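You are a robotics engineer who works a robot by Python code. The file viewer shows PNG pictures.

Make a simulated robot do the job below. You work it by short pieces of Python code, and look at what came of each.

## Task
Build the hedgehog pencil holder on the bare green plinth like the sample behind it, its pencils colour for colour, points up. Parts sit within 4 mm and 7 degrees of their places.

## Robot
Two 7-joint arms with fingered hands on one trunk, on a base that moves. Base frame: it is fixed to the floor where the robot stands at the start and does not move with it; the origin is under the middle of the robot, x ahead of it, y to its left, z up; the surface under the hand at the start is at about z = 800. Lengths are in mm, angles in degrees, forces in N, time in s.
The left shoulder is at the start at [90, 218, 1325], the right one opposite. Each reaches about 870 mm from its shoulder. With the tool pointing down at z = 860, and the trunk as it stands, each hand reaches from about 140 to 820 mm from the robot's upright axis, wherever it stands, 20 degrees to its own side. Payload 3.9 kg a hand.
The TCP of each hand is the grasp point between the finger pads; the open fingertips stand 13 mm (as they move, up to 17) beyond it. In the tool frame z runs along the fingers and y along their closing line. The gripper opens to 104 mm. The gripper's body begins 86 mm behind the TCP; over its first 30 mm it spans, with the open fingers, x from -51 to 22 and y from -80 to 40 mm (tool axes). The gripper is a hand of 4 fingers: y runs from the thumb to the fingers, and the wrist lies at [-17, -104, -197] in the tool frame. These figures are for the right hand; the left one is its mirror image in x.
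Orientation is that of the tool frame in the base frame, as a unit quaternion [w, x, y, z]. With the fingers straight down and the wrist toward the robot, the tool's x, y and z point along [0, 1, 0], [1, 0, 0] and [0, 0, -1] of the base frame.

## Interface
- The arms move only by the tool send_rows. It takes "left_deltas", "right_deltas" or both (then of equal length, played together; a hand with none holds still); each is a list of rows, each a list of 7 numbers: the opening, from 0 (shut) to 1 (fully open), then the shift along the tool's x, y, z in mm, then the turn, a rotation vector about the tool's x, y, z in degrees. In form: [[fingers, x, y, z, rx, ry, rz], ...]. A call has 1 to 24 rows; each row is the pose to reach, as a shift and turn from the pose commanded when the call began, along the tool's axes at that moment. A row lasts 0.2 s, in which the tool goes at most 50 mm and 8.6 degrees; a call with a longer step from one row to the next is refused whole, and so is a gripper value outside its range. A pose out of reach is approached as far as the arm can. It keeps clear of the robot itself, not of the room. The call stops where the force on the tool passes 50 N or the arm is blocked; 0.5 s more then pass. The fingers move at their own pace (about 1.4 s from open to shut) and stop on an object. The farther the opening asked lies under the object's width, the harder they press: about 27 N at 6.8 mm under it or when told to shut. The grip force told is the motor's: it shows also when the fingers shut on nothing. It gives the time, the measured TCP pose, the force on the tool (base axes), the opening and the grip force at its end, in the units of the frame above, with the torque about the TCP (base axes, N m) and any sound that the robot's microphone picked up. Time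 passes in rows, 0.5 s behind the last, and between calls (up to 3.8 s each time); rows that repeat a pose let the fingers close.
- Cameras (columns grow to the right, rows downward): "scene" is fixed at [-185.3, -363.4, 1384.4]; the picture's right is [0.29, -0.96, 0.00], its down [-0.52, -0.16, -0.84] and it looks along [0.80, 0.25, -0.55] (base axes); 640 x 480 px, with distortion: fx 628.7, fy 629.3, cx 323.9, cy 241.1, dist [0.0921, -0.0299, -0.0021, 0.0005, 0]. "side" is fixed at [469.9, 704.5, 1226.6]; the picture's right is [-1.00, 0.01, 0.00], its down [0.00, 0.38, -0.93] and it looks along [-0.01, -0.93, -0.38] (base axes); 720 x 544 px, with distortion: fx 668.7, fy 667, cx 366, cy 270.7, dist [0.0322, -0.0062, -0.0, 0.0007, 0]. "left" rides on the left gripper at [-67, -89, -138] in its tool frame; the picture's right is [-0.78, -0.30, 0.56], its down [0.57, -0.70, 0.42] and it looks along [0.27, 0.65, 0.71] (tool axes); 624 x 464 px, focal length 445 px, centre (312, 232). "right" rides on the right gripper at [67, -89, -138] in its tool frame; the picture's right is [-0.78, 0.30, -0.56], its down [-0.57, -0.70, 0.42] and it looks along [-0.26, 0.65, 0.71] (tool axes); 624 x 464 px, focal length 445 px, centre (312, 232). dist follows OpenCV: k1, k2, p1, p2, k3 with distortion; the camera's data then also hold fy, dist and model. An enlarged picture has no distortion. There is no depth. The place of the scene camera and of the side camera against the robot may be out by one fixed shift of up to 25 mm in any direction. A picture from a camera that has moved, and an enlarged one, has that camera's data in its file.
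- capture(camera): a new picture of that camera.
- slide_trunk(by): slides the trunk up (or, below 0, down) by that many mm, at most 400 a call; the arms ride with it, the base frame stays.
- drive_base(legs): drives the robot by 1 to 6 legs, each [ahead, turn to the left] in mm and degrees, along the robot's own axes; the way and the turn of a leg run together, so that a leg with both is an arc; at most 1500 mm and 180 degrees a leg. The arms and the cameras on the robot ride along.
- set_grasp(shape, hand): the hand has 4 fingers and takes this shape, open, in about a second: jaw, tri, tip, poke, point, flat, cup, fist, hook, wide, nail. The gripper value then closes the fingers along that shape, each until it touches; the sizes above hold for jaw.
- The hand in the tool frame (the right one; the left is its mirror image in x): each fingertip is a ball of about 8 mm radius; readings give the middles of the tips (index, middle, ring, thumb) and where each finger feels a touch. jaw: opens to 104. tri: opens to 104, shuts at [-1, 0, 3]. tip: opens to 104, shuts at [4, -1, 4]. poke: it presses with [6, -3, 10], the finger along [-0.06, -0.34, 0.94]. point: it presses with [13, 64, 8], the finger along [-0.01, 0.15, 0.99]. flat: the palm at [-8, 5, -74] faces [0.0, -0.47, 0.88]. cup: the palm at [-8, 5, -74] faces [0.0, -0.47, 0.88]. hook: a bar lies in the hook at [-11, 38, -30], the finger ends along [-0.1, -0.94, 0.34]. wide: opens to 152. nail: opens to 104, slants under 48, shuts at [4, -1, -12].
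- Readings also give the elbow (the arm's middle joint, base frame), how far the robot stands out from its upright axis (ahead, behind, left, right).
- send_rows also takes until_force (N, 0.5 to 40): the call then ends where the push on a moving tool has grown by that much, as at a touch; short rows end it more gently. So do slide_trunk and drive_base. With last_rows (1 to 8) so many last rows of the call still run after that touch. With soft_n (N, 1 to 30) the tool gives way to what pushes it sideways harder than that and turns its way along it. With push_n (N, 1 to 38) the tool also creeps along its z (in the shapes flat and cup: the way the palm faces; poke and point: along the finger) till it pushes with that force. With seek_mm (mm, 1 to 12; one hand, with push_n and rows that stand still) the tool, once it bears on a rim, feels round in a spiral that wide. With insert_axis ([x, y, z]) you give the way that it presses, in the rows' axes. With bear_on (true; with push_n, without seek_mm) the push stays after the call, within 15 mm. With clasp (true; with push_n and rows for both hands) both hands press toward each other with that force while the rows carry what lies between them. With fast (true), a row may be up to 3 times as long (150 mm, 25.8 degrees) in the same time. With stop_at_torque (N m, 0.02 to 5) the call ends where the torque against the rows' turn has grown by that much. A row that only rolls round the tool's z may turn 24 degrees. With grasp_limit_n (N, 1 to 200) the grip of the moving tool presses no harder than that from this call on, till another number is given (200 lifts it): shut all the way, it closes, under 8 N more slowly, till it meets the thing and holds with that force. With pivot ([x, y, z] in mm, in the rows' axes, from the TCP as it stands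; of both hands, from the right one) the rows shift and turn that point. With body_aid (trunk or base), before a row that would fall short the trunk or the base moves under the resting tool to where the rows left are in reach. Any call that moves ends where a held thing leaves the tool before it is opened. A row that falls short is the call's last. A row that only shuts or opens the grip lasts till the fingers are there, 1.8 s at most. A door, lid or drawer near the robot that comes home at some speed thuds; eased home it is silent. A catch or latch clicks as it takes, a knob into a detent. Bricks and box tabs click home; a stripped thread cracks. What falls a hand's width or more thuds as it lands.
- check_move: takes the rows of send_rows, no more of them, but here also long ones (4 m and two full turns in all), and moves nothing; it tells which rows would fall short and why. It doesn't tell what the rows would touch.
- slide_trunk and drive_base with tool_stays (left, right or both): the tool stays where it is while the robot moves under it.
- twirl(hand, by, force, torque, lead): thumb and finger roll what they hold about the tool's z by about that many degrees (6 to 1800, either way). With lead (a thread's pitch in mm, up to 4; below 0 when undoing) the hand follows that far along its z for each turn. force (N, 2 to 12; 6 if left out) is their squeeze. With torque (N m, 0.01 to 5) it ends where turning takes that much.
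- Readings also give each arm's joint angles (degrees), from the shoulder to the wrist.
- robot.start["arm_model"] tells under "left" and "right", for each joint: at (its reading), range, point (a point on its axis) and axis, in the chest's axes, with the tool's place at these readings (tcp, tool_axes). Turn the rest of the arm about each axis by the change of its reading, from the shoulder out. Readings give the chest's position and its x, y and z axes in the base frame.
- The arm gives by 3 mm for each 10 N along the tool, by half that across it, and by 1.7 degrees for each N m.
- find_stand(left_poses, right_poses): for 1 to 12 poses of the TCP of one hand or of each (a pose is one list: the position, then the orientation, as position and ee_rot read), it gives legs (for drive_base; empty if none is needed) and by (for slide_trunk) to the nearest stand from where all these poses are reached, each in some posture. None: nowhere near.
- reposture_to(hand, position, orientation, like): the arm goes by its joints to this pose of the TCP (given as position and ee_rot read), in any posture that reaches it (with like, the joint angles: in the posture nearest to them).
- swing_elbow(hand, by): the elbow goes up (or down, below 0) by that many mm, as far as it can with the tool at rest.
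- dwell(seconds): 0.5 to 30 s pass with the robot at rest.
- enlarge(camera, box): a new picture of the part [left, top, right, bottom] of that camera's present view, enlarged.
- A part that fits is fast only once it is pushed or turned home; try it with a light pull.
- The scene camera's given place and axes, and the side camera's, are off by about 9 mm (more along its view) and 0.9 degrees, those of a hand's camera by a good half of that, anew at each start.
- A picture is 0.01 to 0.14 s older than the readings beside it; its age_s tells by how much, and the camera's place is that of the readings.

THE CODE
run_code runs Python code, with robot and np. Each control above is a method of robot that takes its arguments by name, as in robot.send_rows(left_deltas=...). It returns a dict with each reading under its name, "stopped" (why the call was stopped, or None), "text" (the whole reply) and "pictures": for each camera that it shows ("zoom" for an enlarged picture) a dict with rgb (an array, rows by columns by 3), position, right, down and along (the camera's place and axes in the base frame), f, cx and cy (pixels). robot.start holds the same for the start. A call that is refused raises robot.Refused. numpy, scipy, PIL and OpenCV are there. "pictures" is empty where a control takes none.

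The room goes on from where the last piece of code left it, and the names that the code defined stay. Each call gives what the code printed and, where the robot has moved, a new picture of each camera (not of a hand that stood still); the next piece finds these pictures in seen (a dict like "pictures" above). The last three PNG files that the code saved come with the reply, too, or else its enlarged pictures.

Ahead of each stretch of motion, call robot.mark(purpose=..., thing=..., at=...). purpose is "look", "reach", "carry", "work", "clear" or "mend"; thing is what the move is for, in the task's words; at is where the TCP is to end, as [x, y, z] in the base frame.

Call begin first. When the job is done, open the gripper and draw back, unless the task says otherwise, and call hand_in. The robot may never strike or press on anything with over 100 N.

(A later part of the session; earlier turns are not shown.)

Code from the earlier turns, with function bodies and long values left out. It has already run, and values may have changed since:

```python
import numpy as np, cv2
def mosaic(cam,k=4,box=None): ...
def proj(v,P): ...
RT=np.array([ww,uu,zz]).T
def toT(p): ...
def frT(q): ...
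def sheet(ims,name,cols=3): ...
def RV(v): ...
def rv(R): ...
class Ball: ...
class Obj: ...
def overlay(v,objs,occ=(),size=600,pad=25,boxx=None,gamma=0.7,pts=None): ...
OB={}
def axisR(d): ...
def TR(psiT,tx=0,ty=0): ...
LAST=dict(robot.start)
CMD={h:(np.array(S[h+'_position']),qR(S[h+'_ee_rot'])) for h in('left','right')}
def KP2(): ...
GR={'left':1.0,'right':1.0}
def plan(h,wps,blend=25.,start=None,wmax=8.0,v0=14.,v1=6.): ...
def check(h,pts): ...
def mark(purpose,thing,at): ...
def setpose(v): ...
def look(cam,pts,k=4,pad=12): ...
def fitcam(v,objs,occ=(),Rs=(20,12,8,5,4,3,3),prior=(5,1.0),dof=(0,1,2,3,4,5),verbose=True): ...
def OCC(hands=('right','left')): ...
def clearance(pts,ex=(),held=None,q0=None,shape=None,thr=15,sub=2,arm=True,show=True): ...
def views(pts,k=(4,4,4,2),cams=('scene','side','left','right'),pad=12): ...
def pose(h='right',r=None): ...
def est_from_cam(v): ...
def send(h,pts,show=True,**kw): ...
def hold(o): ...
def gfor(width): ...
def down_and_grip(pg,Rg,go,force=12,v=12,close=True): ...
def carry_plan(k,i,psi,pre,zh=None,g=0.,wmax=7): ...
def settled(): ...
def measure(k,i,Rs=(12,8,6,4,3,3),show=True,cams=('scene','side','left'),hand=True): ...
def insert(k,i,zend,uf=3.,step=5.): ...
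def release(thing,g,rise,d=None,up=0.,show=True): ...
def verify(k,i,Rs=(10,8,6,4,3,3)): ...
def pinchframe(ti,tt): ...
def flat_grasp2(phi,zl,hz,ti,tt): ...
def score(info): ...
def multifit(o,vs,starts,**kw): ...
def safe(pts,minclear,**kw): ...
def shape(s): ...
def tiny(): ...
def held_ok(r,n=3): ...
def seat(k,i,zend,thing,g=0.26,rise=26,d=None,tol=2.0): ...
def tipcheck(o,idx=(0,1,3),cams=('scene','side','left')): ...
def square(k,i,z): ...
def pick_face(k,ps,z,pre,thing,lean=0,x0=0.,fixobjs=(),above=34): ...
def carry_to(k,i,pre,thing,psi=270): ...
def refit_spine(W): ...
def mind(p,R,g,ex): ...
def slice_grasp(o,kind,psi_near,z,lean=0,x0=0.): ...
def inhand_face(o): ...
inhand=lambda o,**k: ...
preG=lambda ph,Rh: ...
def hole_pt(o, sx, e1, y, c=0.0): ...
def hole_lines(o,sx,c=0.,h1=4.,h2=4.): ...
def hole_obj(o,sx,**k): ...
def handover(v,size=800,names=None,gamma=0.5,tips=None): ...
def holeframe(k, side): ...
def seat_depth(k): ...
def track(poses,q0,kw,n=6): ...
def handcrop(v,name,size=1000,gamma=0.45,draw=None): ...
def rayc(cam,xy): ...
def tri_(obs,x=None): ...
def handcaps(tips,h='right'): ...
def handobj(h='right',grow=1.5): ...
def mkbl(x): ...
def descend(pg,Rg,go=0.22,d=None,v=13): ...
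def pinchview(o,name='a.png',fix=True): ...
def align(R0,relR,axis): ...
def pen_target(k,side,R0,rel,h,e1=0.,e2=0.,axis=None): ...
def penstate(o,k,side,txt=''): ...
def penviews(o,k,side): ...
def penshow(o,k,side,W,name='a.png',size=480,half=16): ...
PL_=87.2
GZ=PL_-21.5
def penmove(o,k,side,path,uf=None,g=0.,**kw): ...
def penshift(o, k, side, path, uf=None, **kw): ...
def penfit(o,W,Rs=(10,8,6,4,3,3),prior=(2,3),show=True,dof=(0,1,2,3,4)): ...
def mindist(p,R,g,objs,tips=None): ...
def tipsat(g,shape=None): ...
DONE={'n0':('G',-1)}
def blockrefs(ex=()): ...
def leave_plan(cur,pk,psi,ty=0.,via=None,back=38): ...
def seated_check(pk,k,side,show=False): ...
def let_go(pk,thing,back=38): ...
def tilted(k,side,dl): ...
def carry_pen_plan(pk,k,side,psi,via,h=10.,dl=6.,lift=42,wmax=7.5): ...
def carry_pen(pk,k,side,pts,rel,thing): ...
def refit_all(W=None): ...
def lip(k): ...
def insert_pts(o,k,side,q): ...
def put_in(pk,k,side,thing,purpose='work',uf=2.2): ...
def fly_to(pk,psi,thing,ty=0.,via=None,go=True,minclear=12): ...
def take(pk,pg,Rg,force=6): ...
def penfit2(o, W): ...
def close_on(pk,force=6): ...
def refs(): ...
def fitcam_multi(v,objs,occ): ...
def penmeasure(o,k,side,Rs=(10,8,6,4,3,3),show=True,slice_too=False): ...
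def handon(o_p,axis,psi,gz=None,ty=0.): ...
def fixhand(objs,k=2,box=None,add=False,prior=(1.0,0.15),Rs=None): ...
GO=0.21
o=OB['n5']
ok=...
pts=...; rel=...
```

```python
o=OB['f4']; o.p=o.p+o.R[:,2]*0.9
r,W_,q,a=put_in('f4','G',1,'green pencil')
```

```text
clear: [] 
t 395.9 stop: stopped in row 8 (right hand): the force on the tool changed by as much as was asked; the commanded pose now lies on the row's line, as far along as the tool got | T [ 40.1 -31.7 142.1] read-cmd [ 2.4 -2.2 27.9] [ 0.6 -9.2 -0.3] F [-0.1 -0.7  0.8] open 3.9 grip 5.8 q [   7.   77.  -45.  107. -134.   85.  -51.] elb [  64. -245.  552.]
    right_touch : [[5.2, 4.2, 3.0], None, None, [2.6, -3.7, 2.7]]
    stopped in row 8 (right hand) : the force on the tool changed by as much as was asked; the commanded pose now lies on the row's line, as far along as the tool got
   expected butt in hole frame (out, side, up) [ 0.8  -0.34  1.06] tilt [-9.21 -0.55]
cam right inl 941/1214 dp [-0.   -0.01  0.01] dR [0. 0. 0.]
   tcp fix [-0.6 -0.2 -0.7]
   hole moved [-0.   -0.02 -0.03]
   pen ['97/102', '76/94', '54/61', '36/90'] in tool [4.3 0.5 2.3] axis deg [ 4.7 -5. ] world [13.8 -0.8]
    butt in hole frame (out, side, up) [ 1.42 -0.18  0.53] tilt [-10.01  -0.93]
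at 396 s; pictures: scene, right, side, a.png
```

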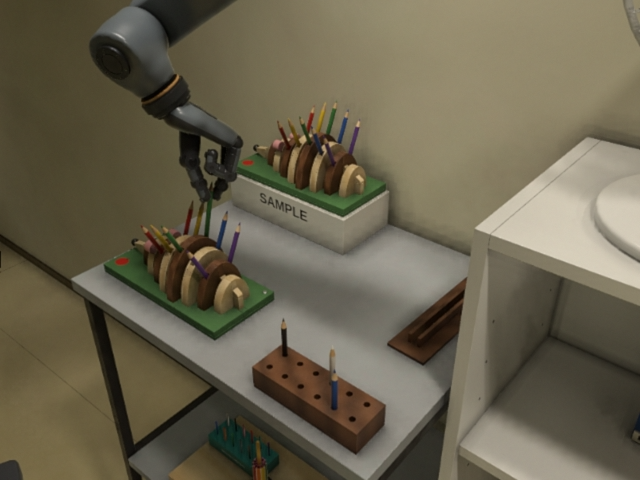

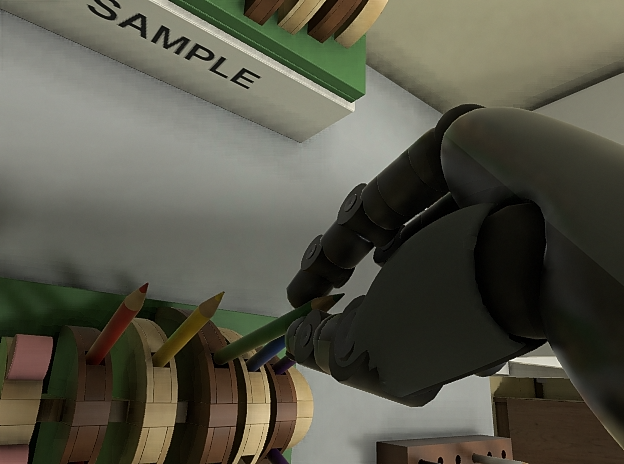

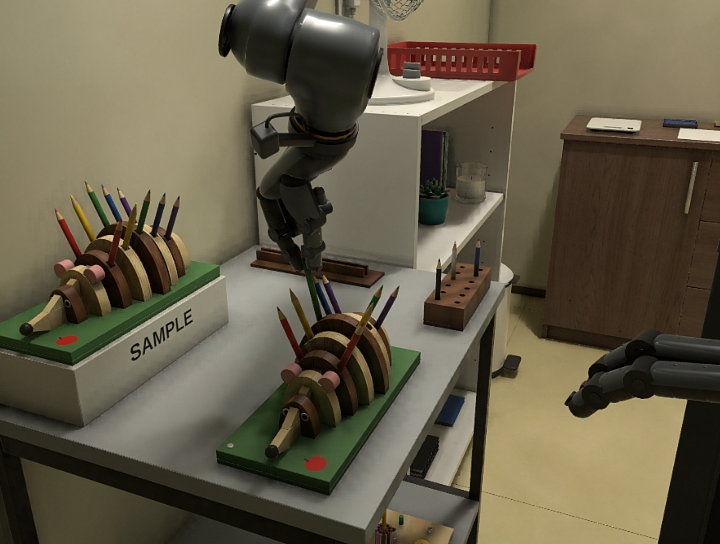

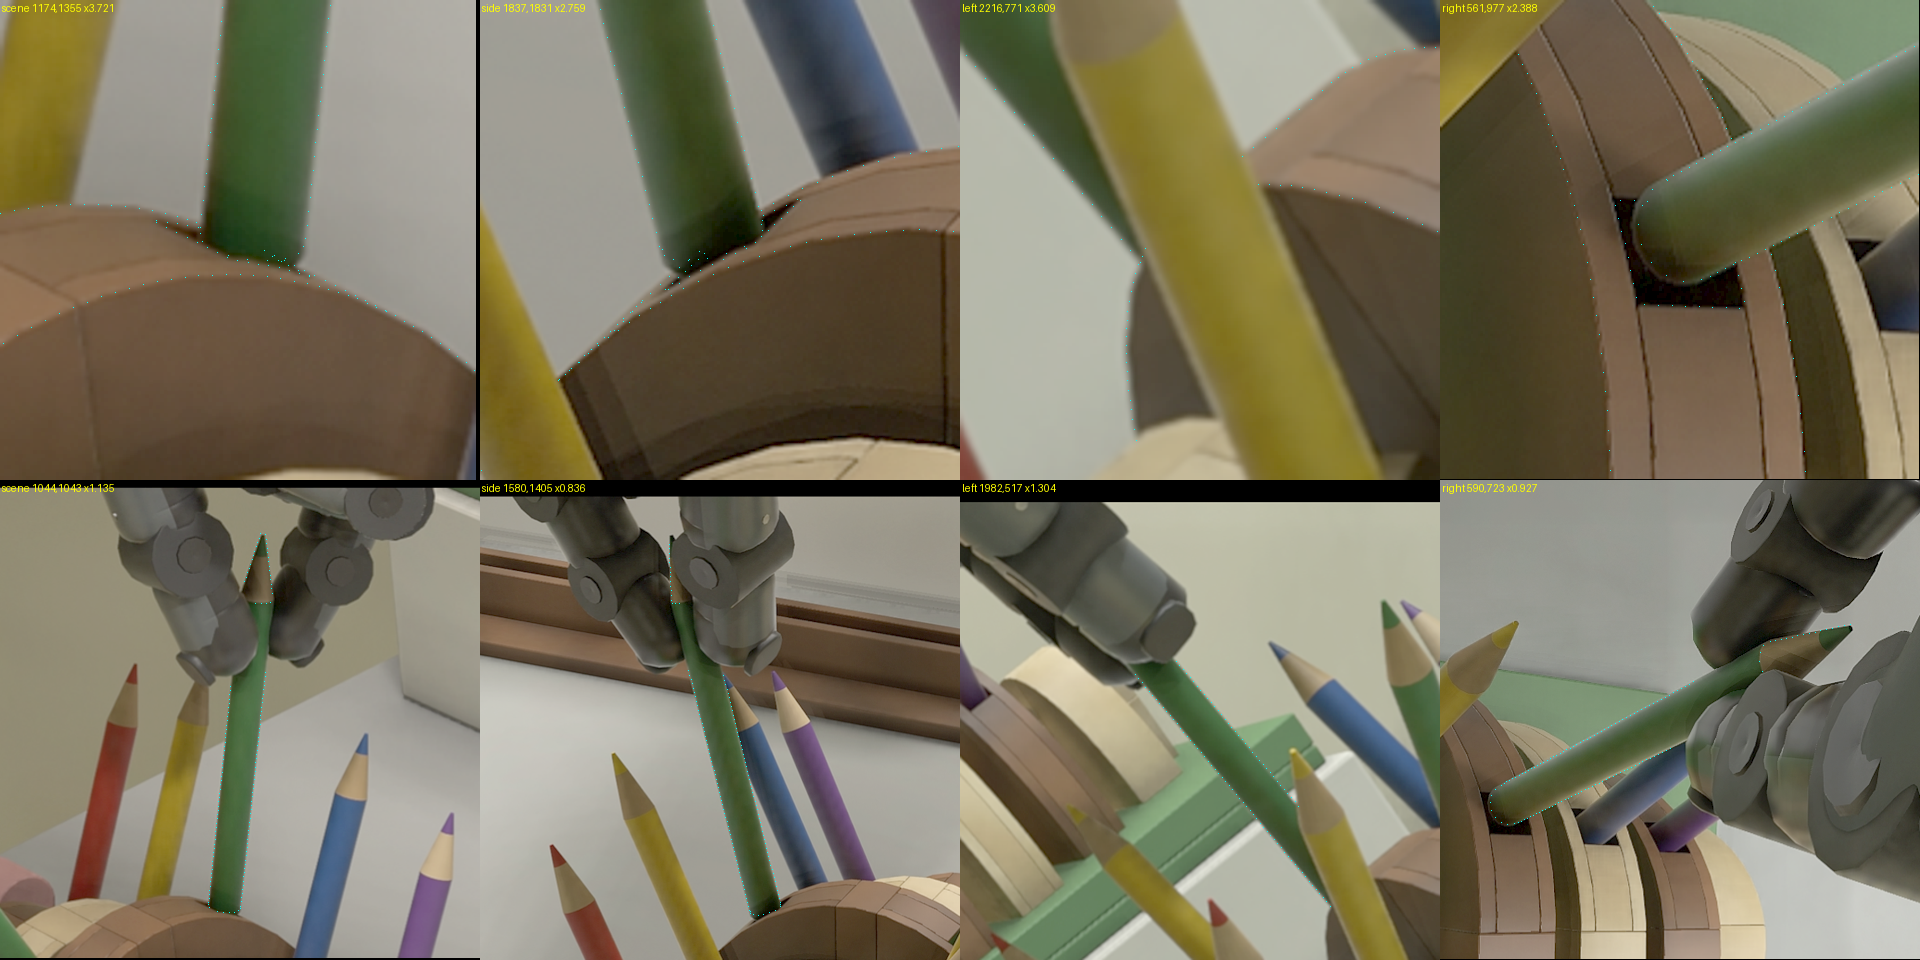

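```python
def insert_pts(o,k,side,q):
    rel=hold(o); p,R=pose(); m,H=holeframe(k,side); hi,ho=lip(k); hi+=1.0; ho+=1.0; D=seat_depth(k); Ra=align(R,rel[1],H[:,2]); dr=rv(R.T@Ra)
    path=[]; h=q[2]
    if h>hi+1.5:
        if h>hi+5.5: path+=[(0.55,0,h-2.5,0)]+([(0.55,0,(h-2.5+hi+1.6)/2,0)] if h-2.5-hi-1.6>4 else [])
        path+=[(0.55,0,min(hi+1.6,h-0.1),0),(0.55,0,hi+0.3,0),(0.2,0,hi-0.8,0),(-0.2,0,ho+0.2,0)]
    else: path+=[(q[0]*0.7,q[1]*0.5,h+0.8,0),(0,0,h+0.7,0),(-0.2,0,h-0.1,0)]
    path+=[(-0.2,0,ho-1.0,0.05),(-0.1,0,ho-2.3,0.15),(0,0,ho-3.8,0.35),(0,0,ho-5.8,0.65),(0,0,ho-8.8,0.9)]
    path+=[(0,0,z,1) for z in np.linspace(ho-8.8,-D+1.2,int(np.ceil((D-1.2+ho-8.8)/4.8))+1)[1:]]+[(0,0,-D-0.2,1)]
    pts=[]
    for e1,e2,z,f in path: Rr=R@RV(f*dr); pts.append((m+H@np.array([e1,e2,z])-Rr@rel[0],Rr,0.))
    return pts,rel
r,W_,q,a=put_in('f4','G',1,'green pencil',purpose='mend')
```

```text
clear: [] 
t 397.6 stop: stopped in row 6 (right hand): the force on the tool changed by as much as was asked; the commanded pose now lies on the row's line, as far along as the tool got | T [ 35.5 -31.6 141.7] read-cmd [-1.6 -1.9 28.3] [ 0.8 -8.8 -0.2] F [ 0.1 -0.3 -0.4] open 3.9 grip 5.4 q [   7.   77.  -45.  107. -133.   84.  -52.] elb [  63. -246.  551.]
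    right_touch : [[7.4, 4.0, 2.2], None, None, [4.6, -3.6, 2.5]]
    stopped in row 6 (right hand) : the force on the tool changed by as much as was asked; the commanded pose now lies on the row's line, as far along as the tool got
   expected butt in hole frame (out, side, up) [-3.81 -0.07 -1.17] tilt [-8.75 -0.71]
cam right inl 998/1278 dp [ 0. -0.  0.] dR [0. 0. 0.]
   tcp fix [ 1.4 -0.6 -0.9]
   hole moved [ 0.11  0.01 -0.05]
   pen ['92/96', '27/89', '4/58', '14/87'] in tool [ 4.5 -0.8  0.4] axis deg [ 4.7 -3. ] world [13.2  0.1]
    butt in hole frame (out, side, up) [-1.56 -0.58  0.47] tilt [-10.72   0.01]
at 398 s; pictures: scene, side, a.png
```

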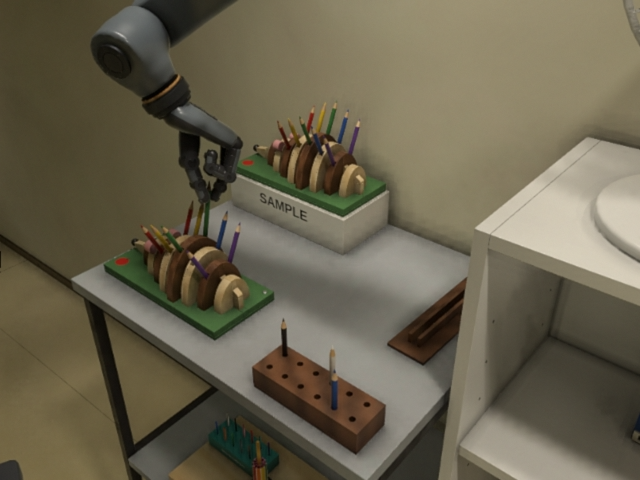

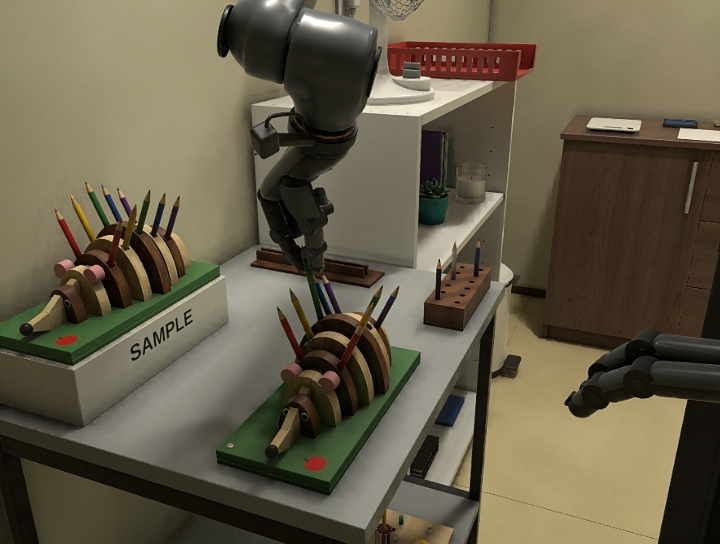

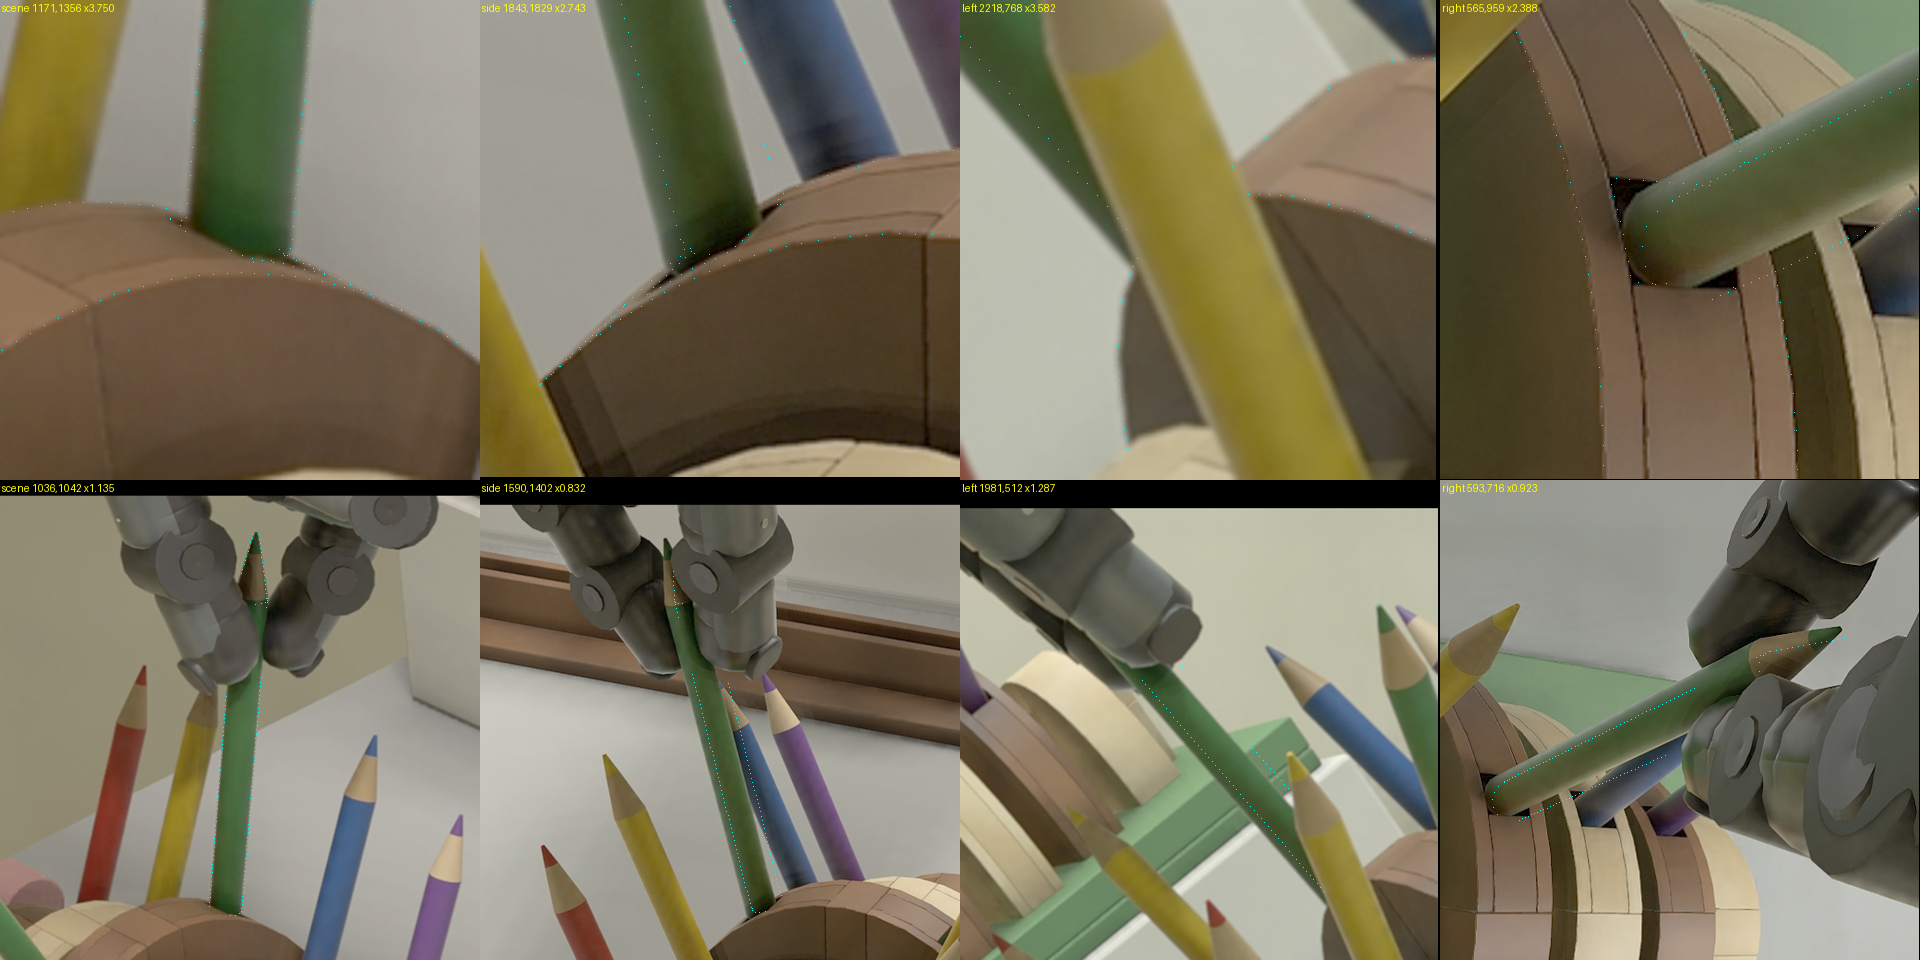

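```python
o=OB['f4']; m,H=holeframe('G',1); best=None; occ=OCC()
for e1,e2 in[(0,0.8),(0.5,1.2),(-0.3,0.3)]:
    o.p=m+H@np.array([e1,e2,0.5]); o.R=align(o.R,np.eye(3),H@np.array([np.tan(np.radians(-11)),0,1.])/np.hypot(1,np.tan(np.radians(11))))
    inf=penfit(o,W_,Rs=(14,10,8,6,4,3,3)); penstate(o,'G',1)
    if best is None or score(inf)>best[0]: best=(score(inf),o.p.copy(),o.R.copy())
o.p,o.R=best[1:]
W6=dict(W_); W6['right']=look('right',[m,o.W([0,0,20])],6); W6['right']['p']=W_['right']['p']; W6['right']['R']=W_['right']['R']
penshow(o,'G',1,W6,half=10)
```

```text
pen ['89/97', '76/98', '52/62', '50/101'] in tool [ 6.4 -0.2  0.2] axis deg [ 4.2 -3.1] world [13.6  0.5]
    butt in hole frame (out, side, up) [-0.64  0.42  0.69] tilt [-10.3    0.45]
   pen ['88/97', '76/98', '52/62', '50/101'] in tool [ 6.4 -0.2  0.2] axis deg [ 4.2 -3.1] world [13.6  0.5]
    butt in hole frame (out, side, up) [-0.64  0.42  0.69] tilt [-10.3    0.45]
   pen ['88/97', '76/98', '52/62', '50/101'] in tool [ 6.4 -0.2  0.2] axis deg [ 4.2 -3.1] world [13.6  0.5]
    butt in hole frame (out, side, up) [-0.64  0.41  0.69] tilt [-10.31   0.46]
at 398 s; pictures: a.png
```

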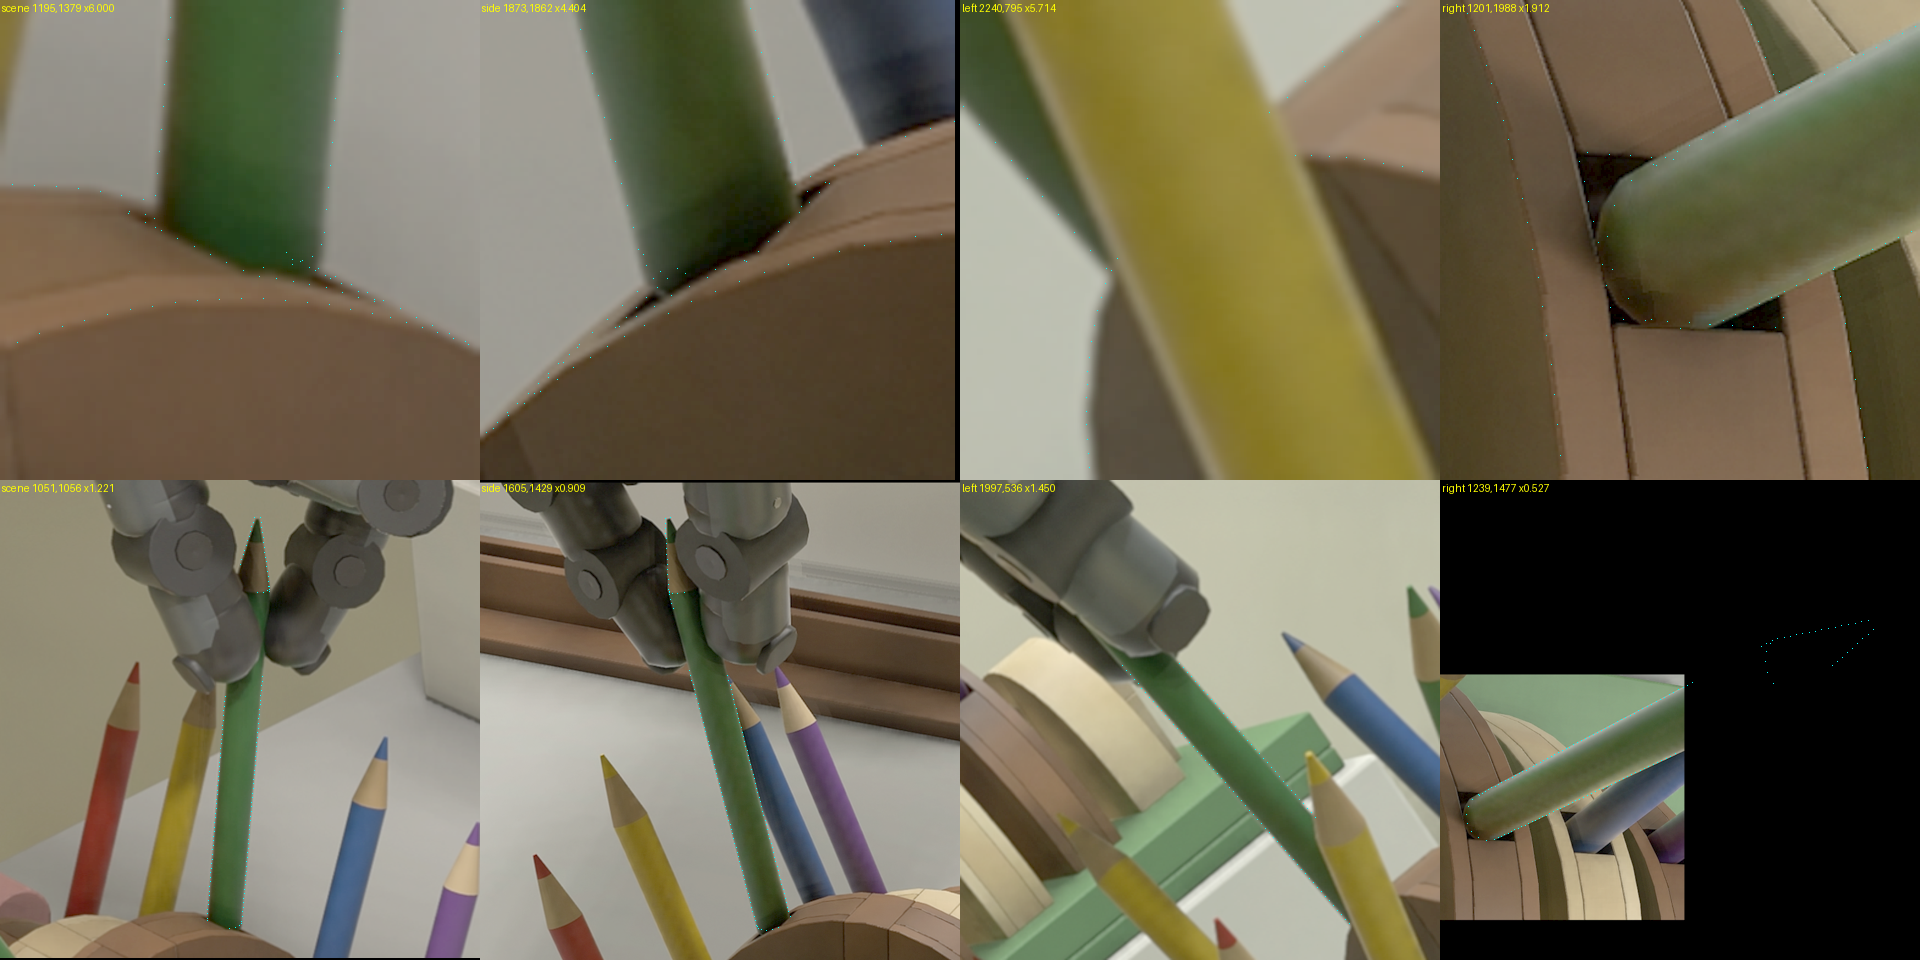

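```python
print(LAST['right_fingertips'],LAST.get('right_touch'))
p,R=pose(); reg=[p+R@np.array([x,y,z]) for x in(-10,18) for y in(-22,22) for z in(-25,25)]
Wp=views(reg,k=(6,6,6,5)); Wp['right']['p']=W_['right']['p']; Wp['right']['R']=W_['right']['R']; bb=Obj([Ball(t,7.5) for t in np.array(LAST['right_fingertips'])[[0,3]]],p,R); ims=[]
for v in Wp.values():
    uv=proj(v,reg); ims.append(overlay(v,[o,bb],[],490,boxx=np.r_[uv.min(0),uv.max(0)],gamma=0.45))
sheet(ims,'a.png',4)
```

```text
[[6.8, 8.5, 3.7], [-11.2, -3.4, -57.1], [-29.8, -4.5, -64.0], [0.2, -8.8, 2.8]] [[7.4, 4.0, 2.2], None, None, [4.6, -3.6, 2.5]]
at 398 s; pictures: a.png
```

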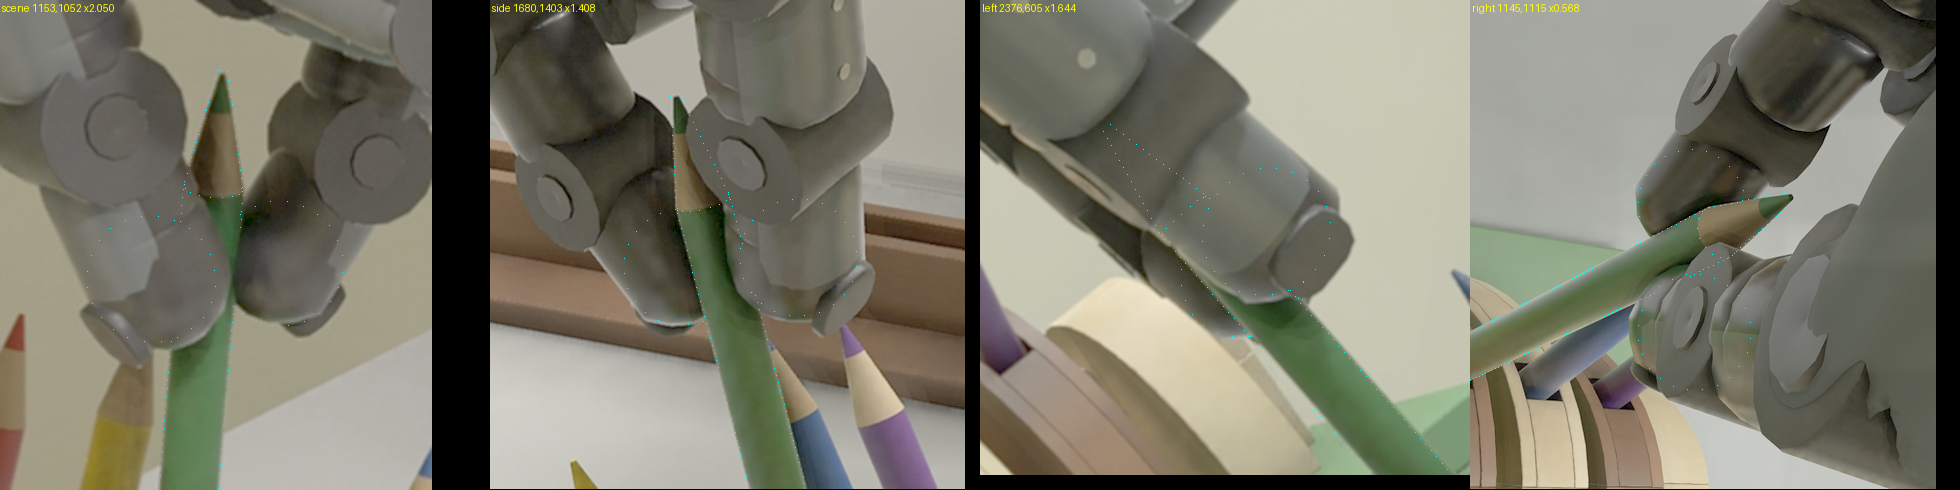

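```python
r=penshift(o,'G',1,[(-0.35,0.1,0.3),(-0.1,0.0,-0.5),(0.0,0,-1.4)],uf=1.6)
W_,q,a=penmeasure(o,'G',1,Rs=(18,14,10,8,6,4,3,3),slice_too=True)
```

```text
t 398.6 stop: stopped in row 3 (right hand): the held thing left the tool; the commanded pose is now the measured one | T [ 38.1 -31.9 137.9] read-cmd [ 1.1  0.4 -0.1] [-0.1  0.6  0. ] F [ 0.3  0.7 -1. ] open 0.1 grip 4.0 q [   7.   77.  -45.  106. -133.   84.  -53.] elb [  61. -248.  554.]
    stopped in row 3 (right hand) : the held thing left the tool; the commanded pose is now the measured one
cam right inl 1031/1351 dp [ 0.02 -0.01  0.  ] dR [ 0.  0. -0.]
   tcp fix [-1.7  0.4  1.2]
   hole moved [-0.04  0.    0.03]
   pen ['63/69', '17/107', '17/78', '21/110'] in tool [10.2 -5.6 -1.9] axis deg [1.3 3.1] world [10.   5.8]
    butt in hole frame (out, side, up) [0.17 1.03 1.17] tilt [-13.62   5.78]
at 399 s; pictures: scene, right, side, a.png
```

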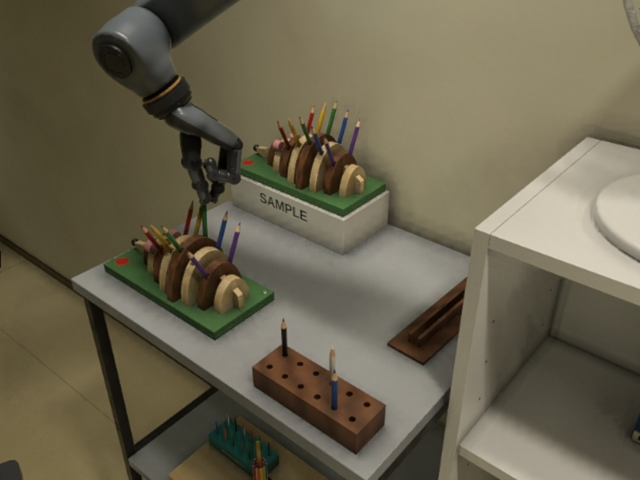

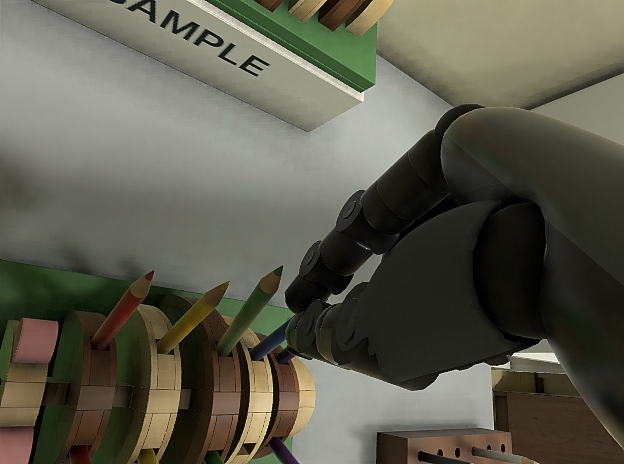

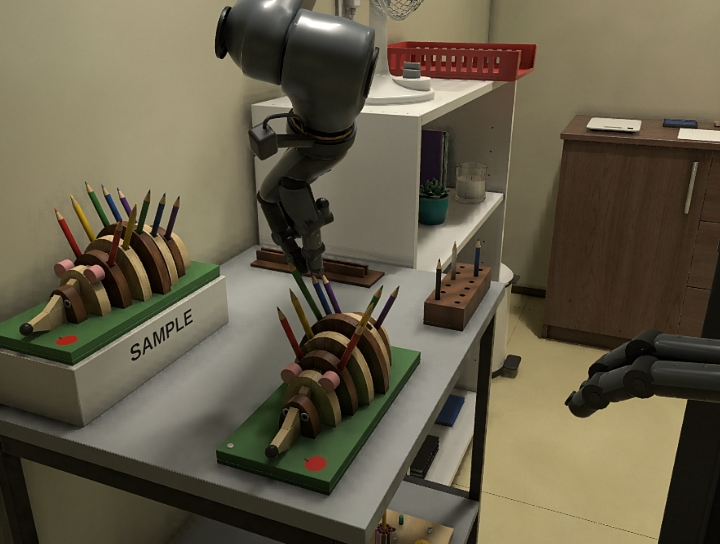

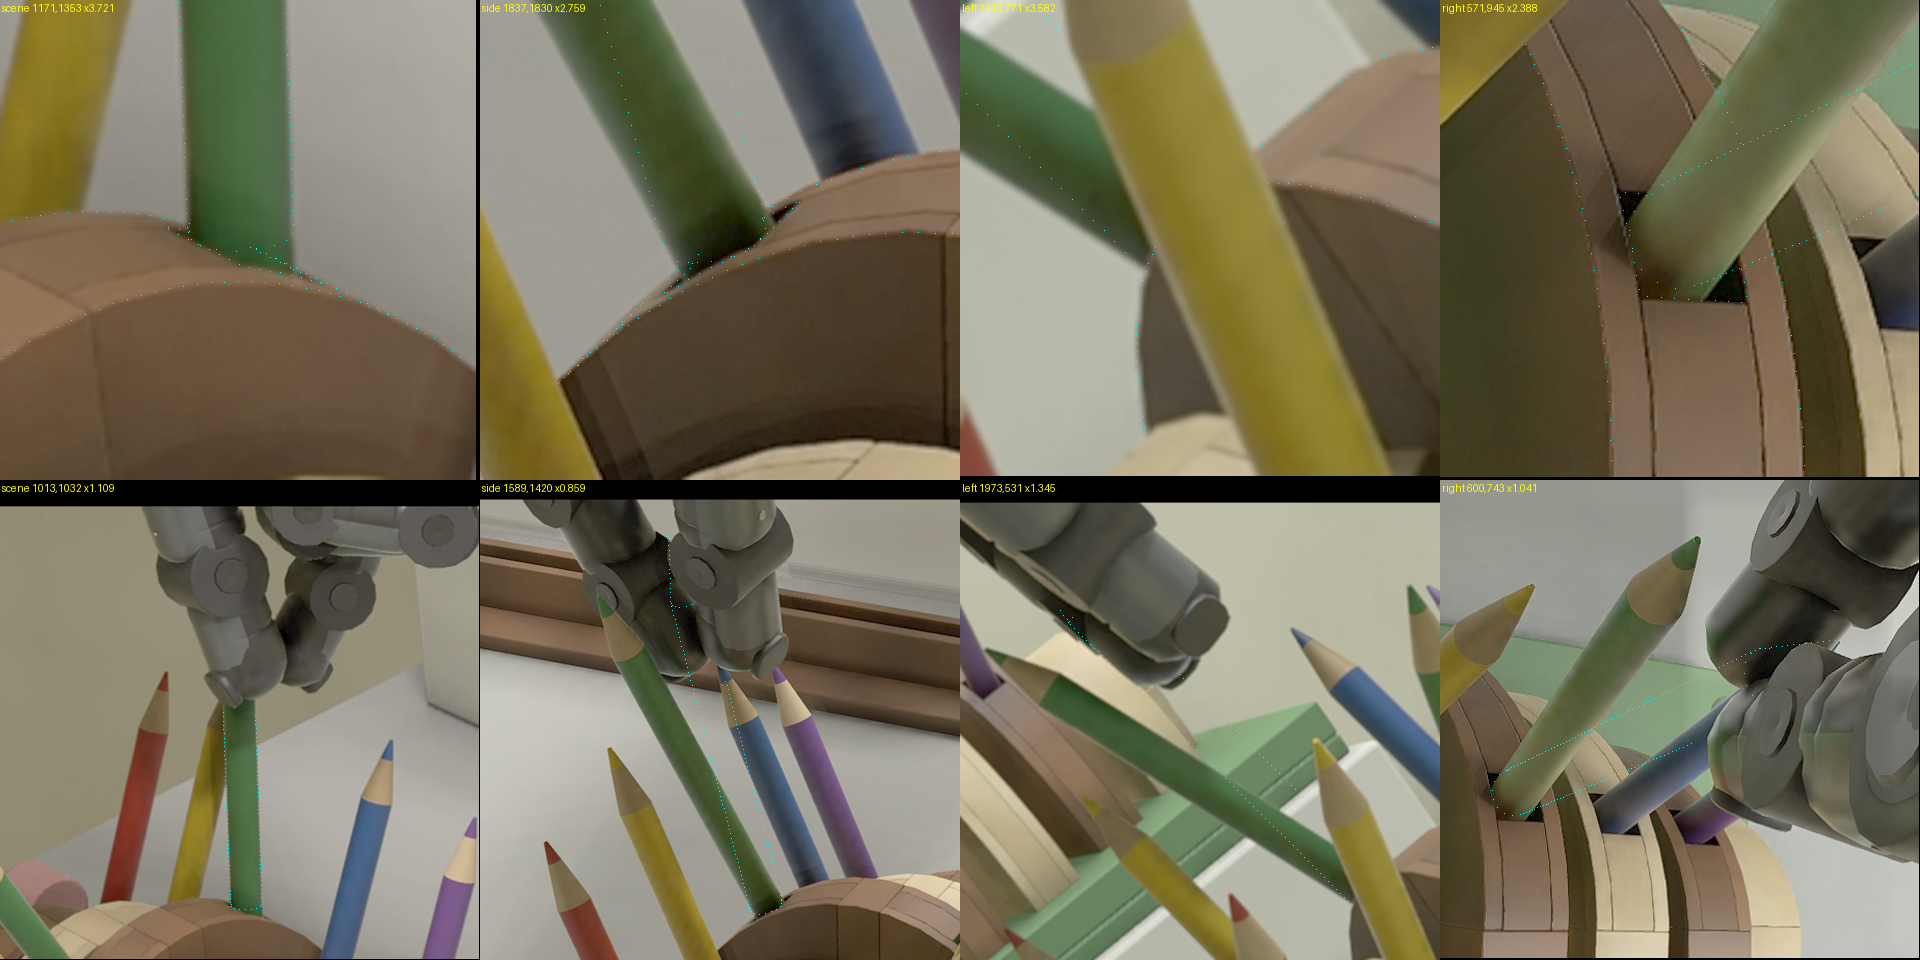

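```python
o=OB['f4']; m,H=holeframe('G',1); reg=[m+H@np.array([a,b,c]) for a in(-25,25) for b in(-15,45) for c in(-15,95)]
W_=views(reg,k=(6,6,5,3),cams=('scene','side','left'),pad=4); W_['right']=setpose(mosaic('right',3)); occ=OCC(); best=None
for t1,t2,h in[(-1,16,-3),(2,18,-3),(-3,14,-3),(0,20,-4),(3,14,-3),(-2,18,-2),(1,12,-4)]:
    d=H@np.array([np.tan(np.radians(t1)),np.tan(np.radians(t2)),1.]); d/=np.linalg.norm(d); o.p=m+H@np.array([0,-0.4,h]); o.R=axisR(d)
    inf=penfit(o,W_,Rs=(24,18,14,10,8,6,4,3,3),show=False,prior=(4,5))
    if best is None or score(inf)>best[0]: best=(score(inf),o.p.copy(),o.R.copy())
o.p,o.R=best[1:]; penfit(o,W_,Rs=(6,4,3,3)); penstate(o,'G',1); penshow(o,'G',1,W_,half=12); print('tip',toT(o.W([0,0,PL_])).round(1),LAST['right_fingertips'])
```

```text
pen ['50/59', '104/122', '64/113', '77/124'] in tool [23.4 -1.9  3.5] axis deg [-11.2  -0.2] world [17.9 15.4]
    butt in hole frame (out, side, up) [ 0.24 -0.38 -2.98] tilt [-4.66 15.21]
tip [ 50.3  -4.3 151.3] [[7.2, 6.7, 4.9], [-10.8, -3.9, -46.3], [-29.8, -7.0, -54.1], [-0.6, -6.2, 4.7]]
at 399 s; pictures: a.png
```

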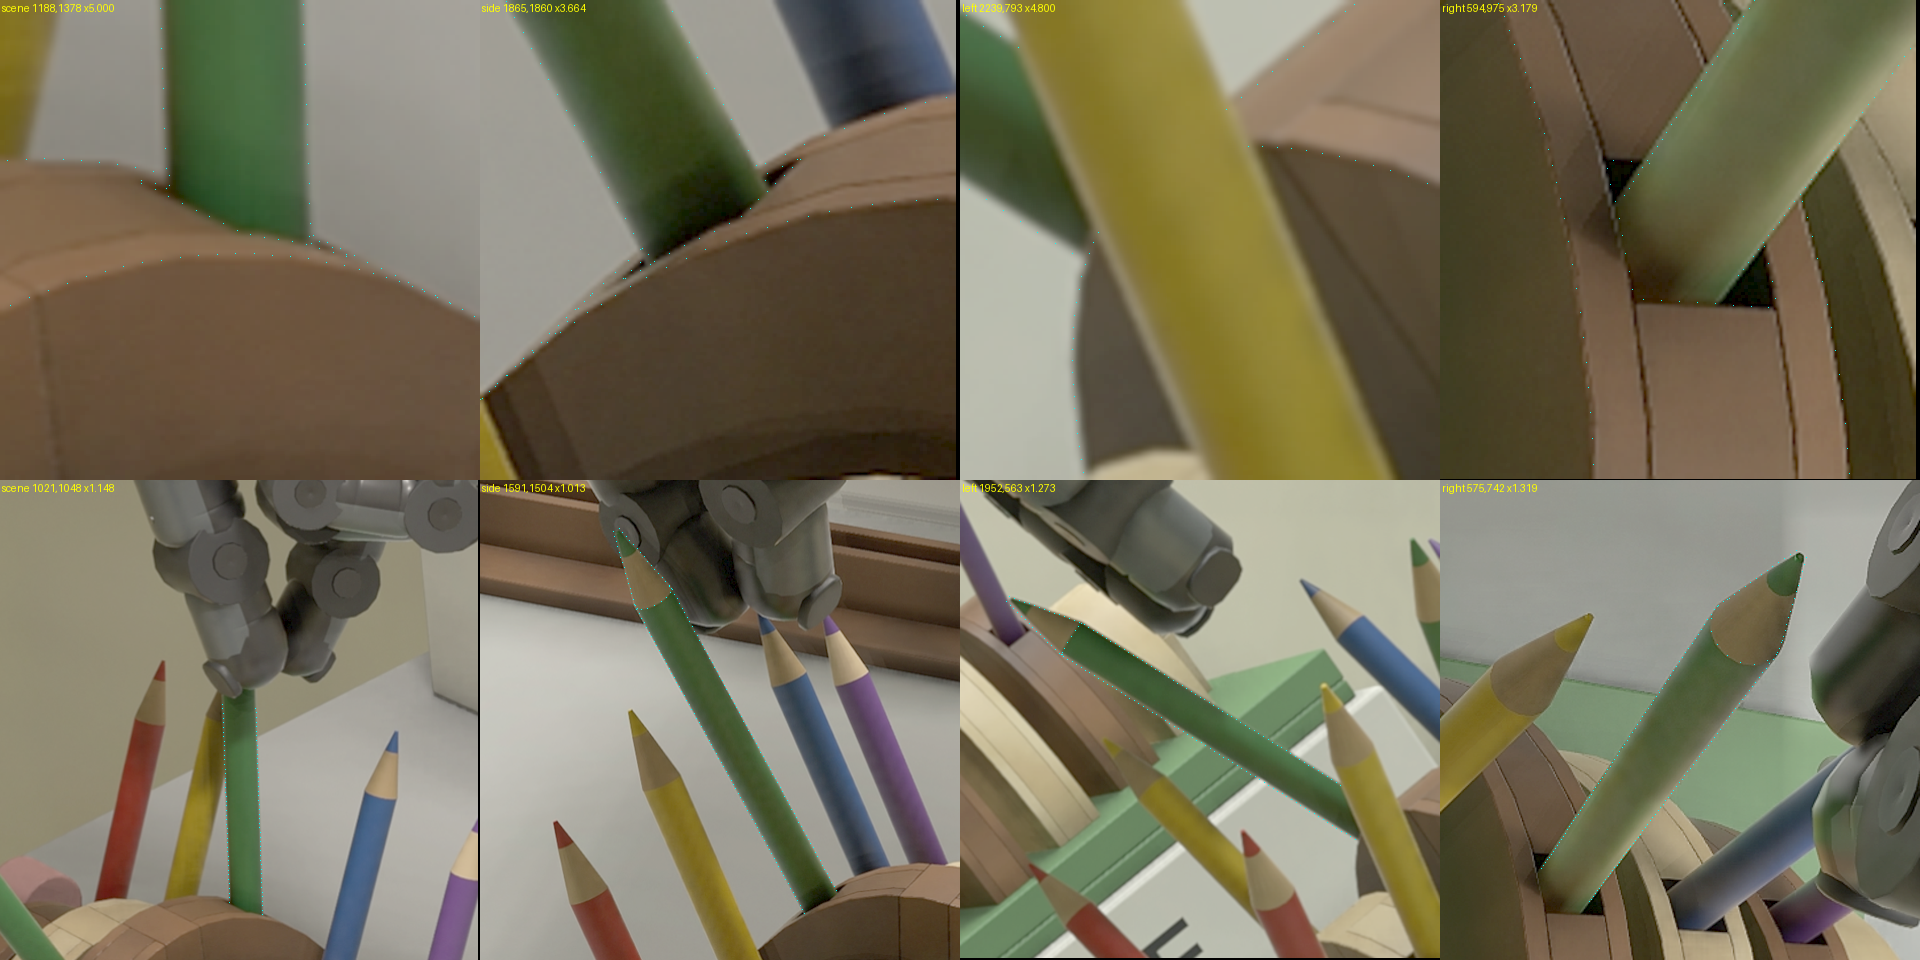

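```python
GR['right']=0.; p,R=pose()
for psi in(312,322,332):
    pg,Rg=handon(o.p,o.R[:,2],psi,GZ+0.5); pts=plan('right',[(pg,Rg,0.23,8)],v0=5,v1=3,wmax=6); pts=[(p,R,0.23)]+[(x,y,0.23) for x,y,g in pts]
    print(psi,len(pts),check('right',pts),rv(R.T@Rg).round(1)); clearance(pts,thr=14); clearance([(pg,Rg,0.04)],thr=14,ex=('f4',),arm=False)
tiny()
```

```text
312 25 every row is in reach [ -6.6 -10.5  21.7]
clear: [(7.7, 'f4', 'i2', 24)] margin 8 q [  19.   61.  -48.   85. -130.  107.  -49.] elbT [  47. -180.  494.]
clear: [(7.8, 'n5', 'i2', 0)] 
322 17 every row is in reach [ -5.5 -10.2  11.9]
clear: [(7.7, 'f4', 'i2', 16)] margin 13 q [  18.   65.  -48.   91. -131.  102.  -55.] elbT [  52. -193.  506.]
clear: [(6.7, 'n5', 'i2', 0)] 
332 12 every row is in reach [-4.4 -9.8  2. ]
clear: [(7.6, 'f4', 'i2', 9), (12.2, 'n5', 'i2', 11)] margin 19 q [  16.   68.  -48.   96. -133.   96.  -60.] elbT [  57. -205.  519.]
clear: [(5.5, 'n5', 'i2', 0)]
at 399 s; pictures: scene, side, a.png
```

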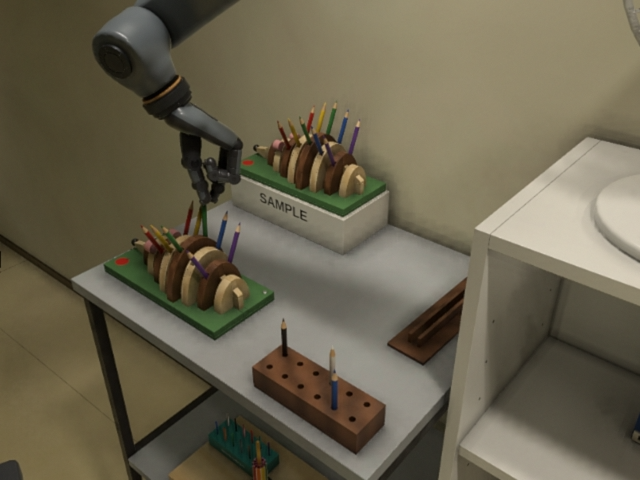

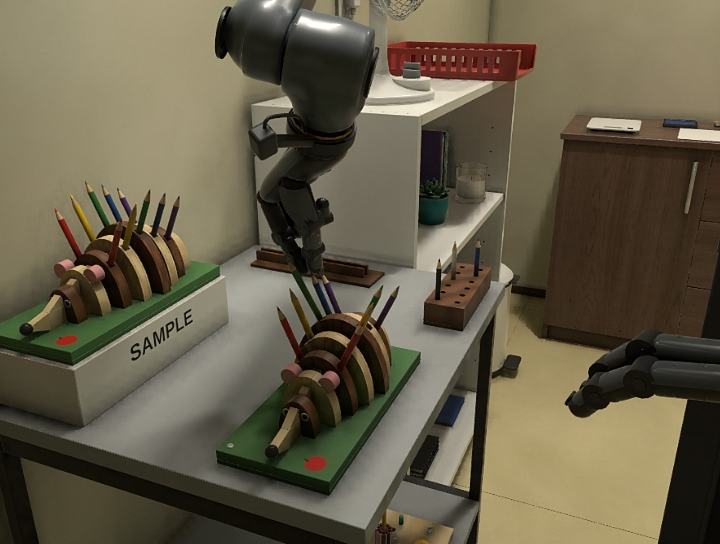

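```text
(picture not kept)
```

```python
pg,Rg=handon(o.p,o.R[:,2],332,GZ+0.5); p,R=pose(); dr=rv(R.T@Rg)
pts=[(p,R,0.23)]+[(p+(pg-p)*f,R@RV(dr*f),0.23) for f in(0.1,0.3,0.55,0.78,0.93,1.0)]
mark('mend','green pencil',pg); r=send('right',pts); print(r['right_fingertips'])
def freemeasure(o,k,side,Rs=(10,8,6,4,3,3)):
    W=penviews(o,k,side); occ=OCC(); p0=pose()[0]
    fitcam(W['left'],settled(),occ,Rs=(4,3,3),prior=(0.2,0.03),verbose=False)
    fitcam_multi(W['right'],refs(),occ); est_from_cam(W['right']); CMD['right']=pose(); print('   tcp fix',((pose()[0]-p0)@RT).round(1))
    penfit(o,W,Rs=Rs); q,a=penstate(o,k,side); penshow(o,k,side,W); return W,q,a
W_,q,a=freemeasure(o,'G',1)
```

```text
t 401.0 stop: None | T [ 43.9 -12.9 136.3] read-cmd [ 1.7 -1.4  0.3] [-0.2  0.  -0.2] F [-1.5  0.4 -0.2] open 23.9 grip 0.1 q [  16.   68.  -49.   95. -133.   96.  -60.] elb [  59. -204.  517.]
[[7.3, 18.4, 4.1], [-10.8, -3.9, -46.3], [-29.8, -7.0, -54.1], [-0.2, -19.8, 2.7]]
cam right inl 817/1027 dp [ 0.03 -0.01  0.02] dR [ 0.01  0.01 -0.  ]
   tcp fix [0.4 0.1 0.6]
   pen ['107/121', '88/95', '44/64', '77/118'] in tool [ 4.  -0.7  4.4] axis deg [-1.8 -4.9] world [18.5 15.2]
    butt in hole frame (out, side, up) [ 0.25 -0.36 -3.04] tilt [-4.04 15.  ]
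at 401 s; pictures: scene, right, side, a.png
```

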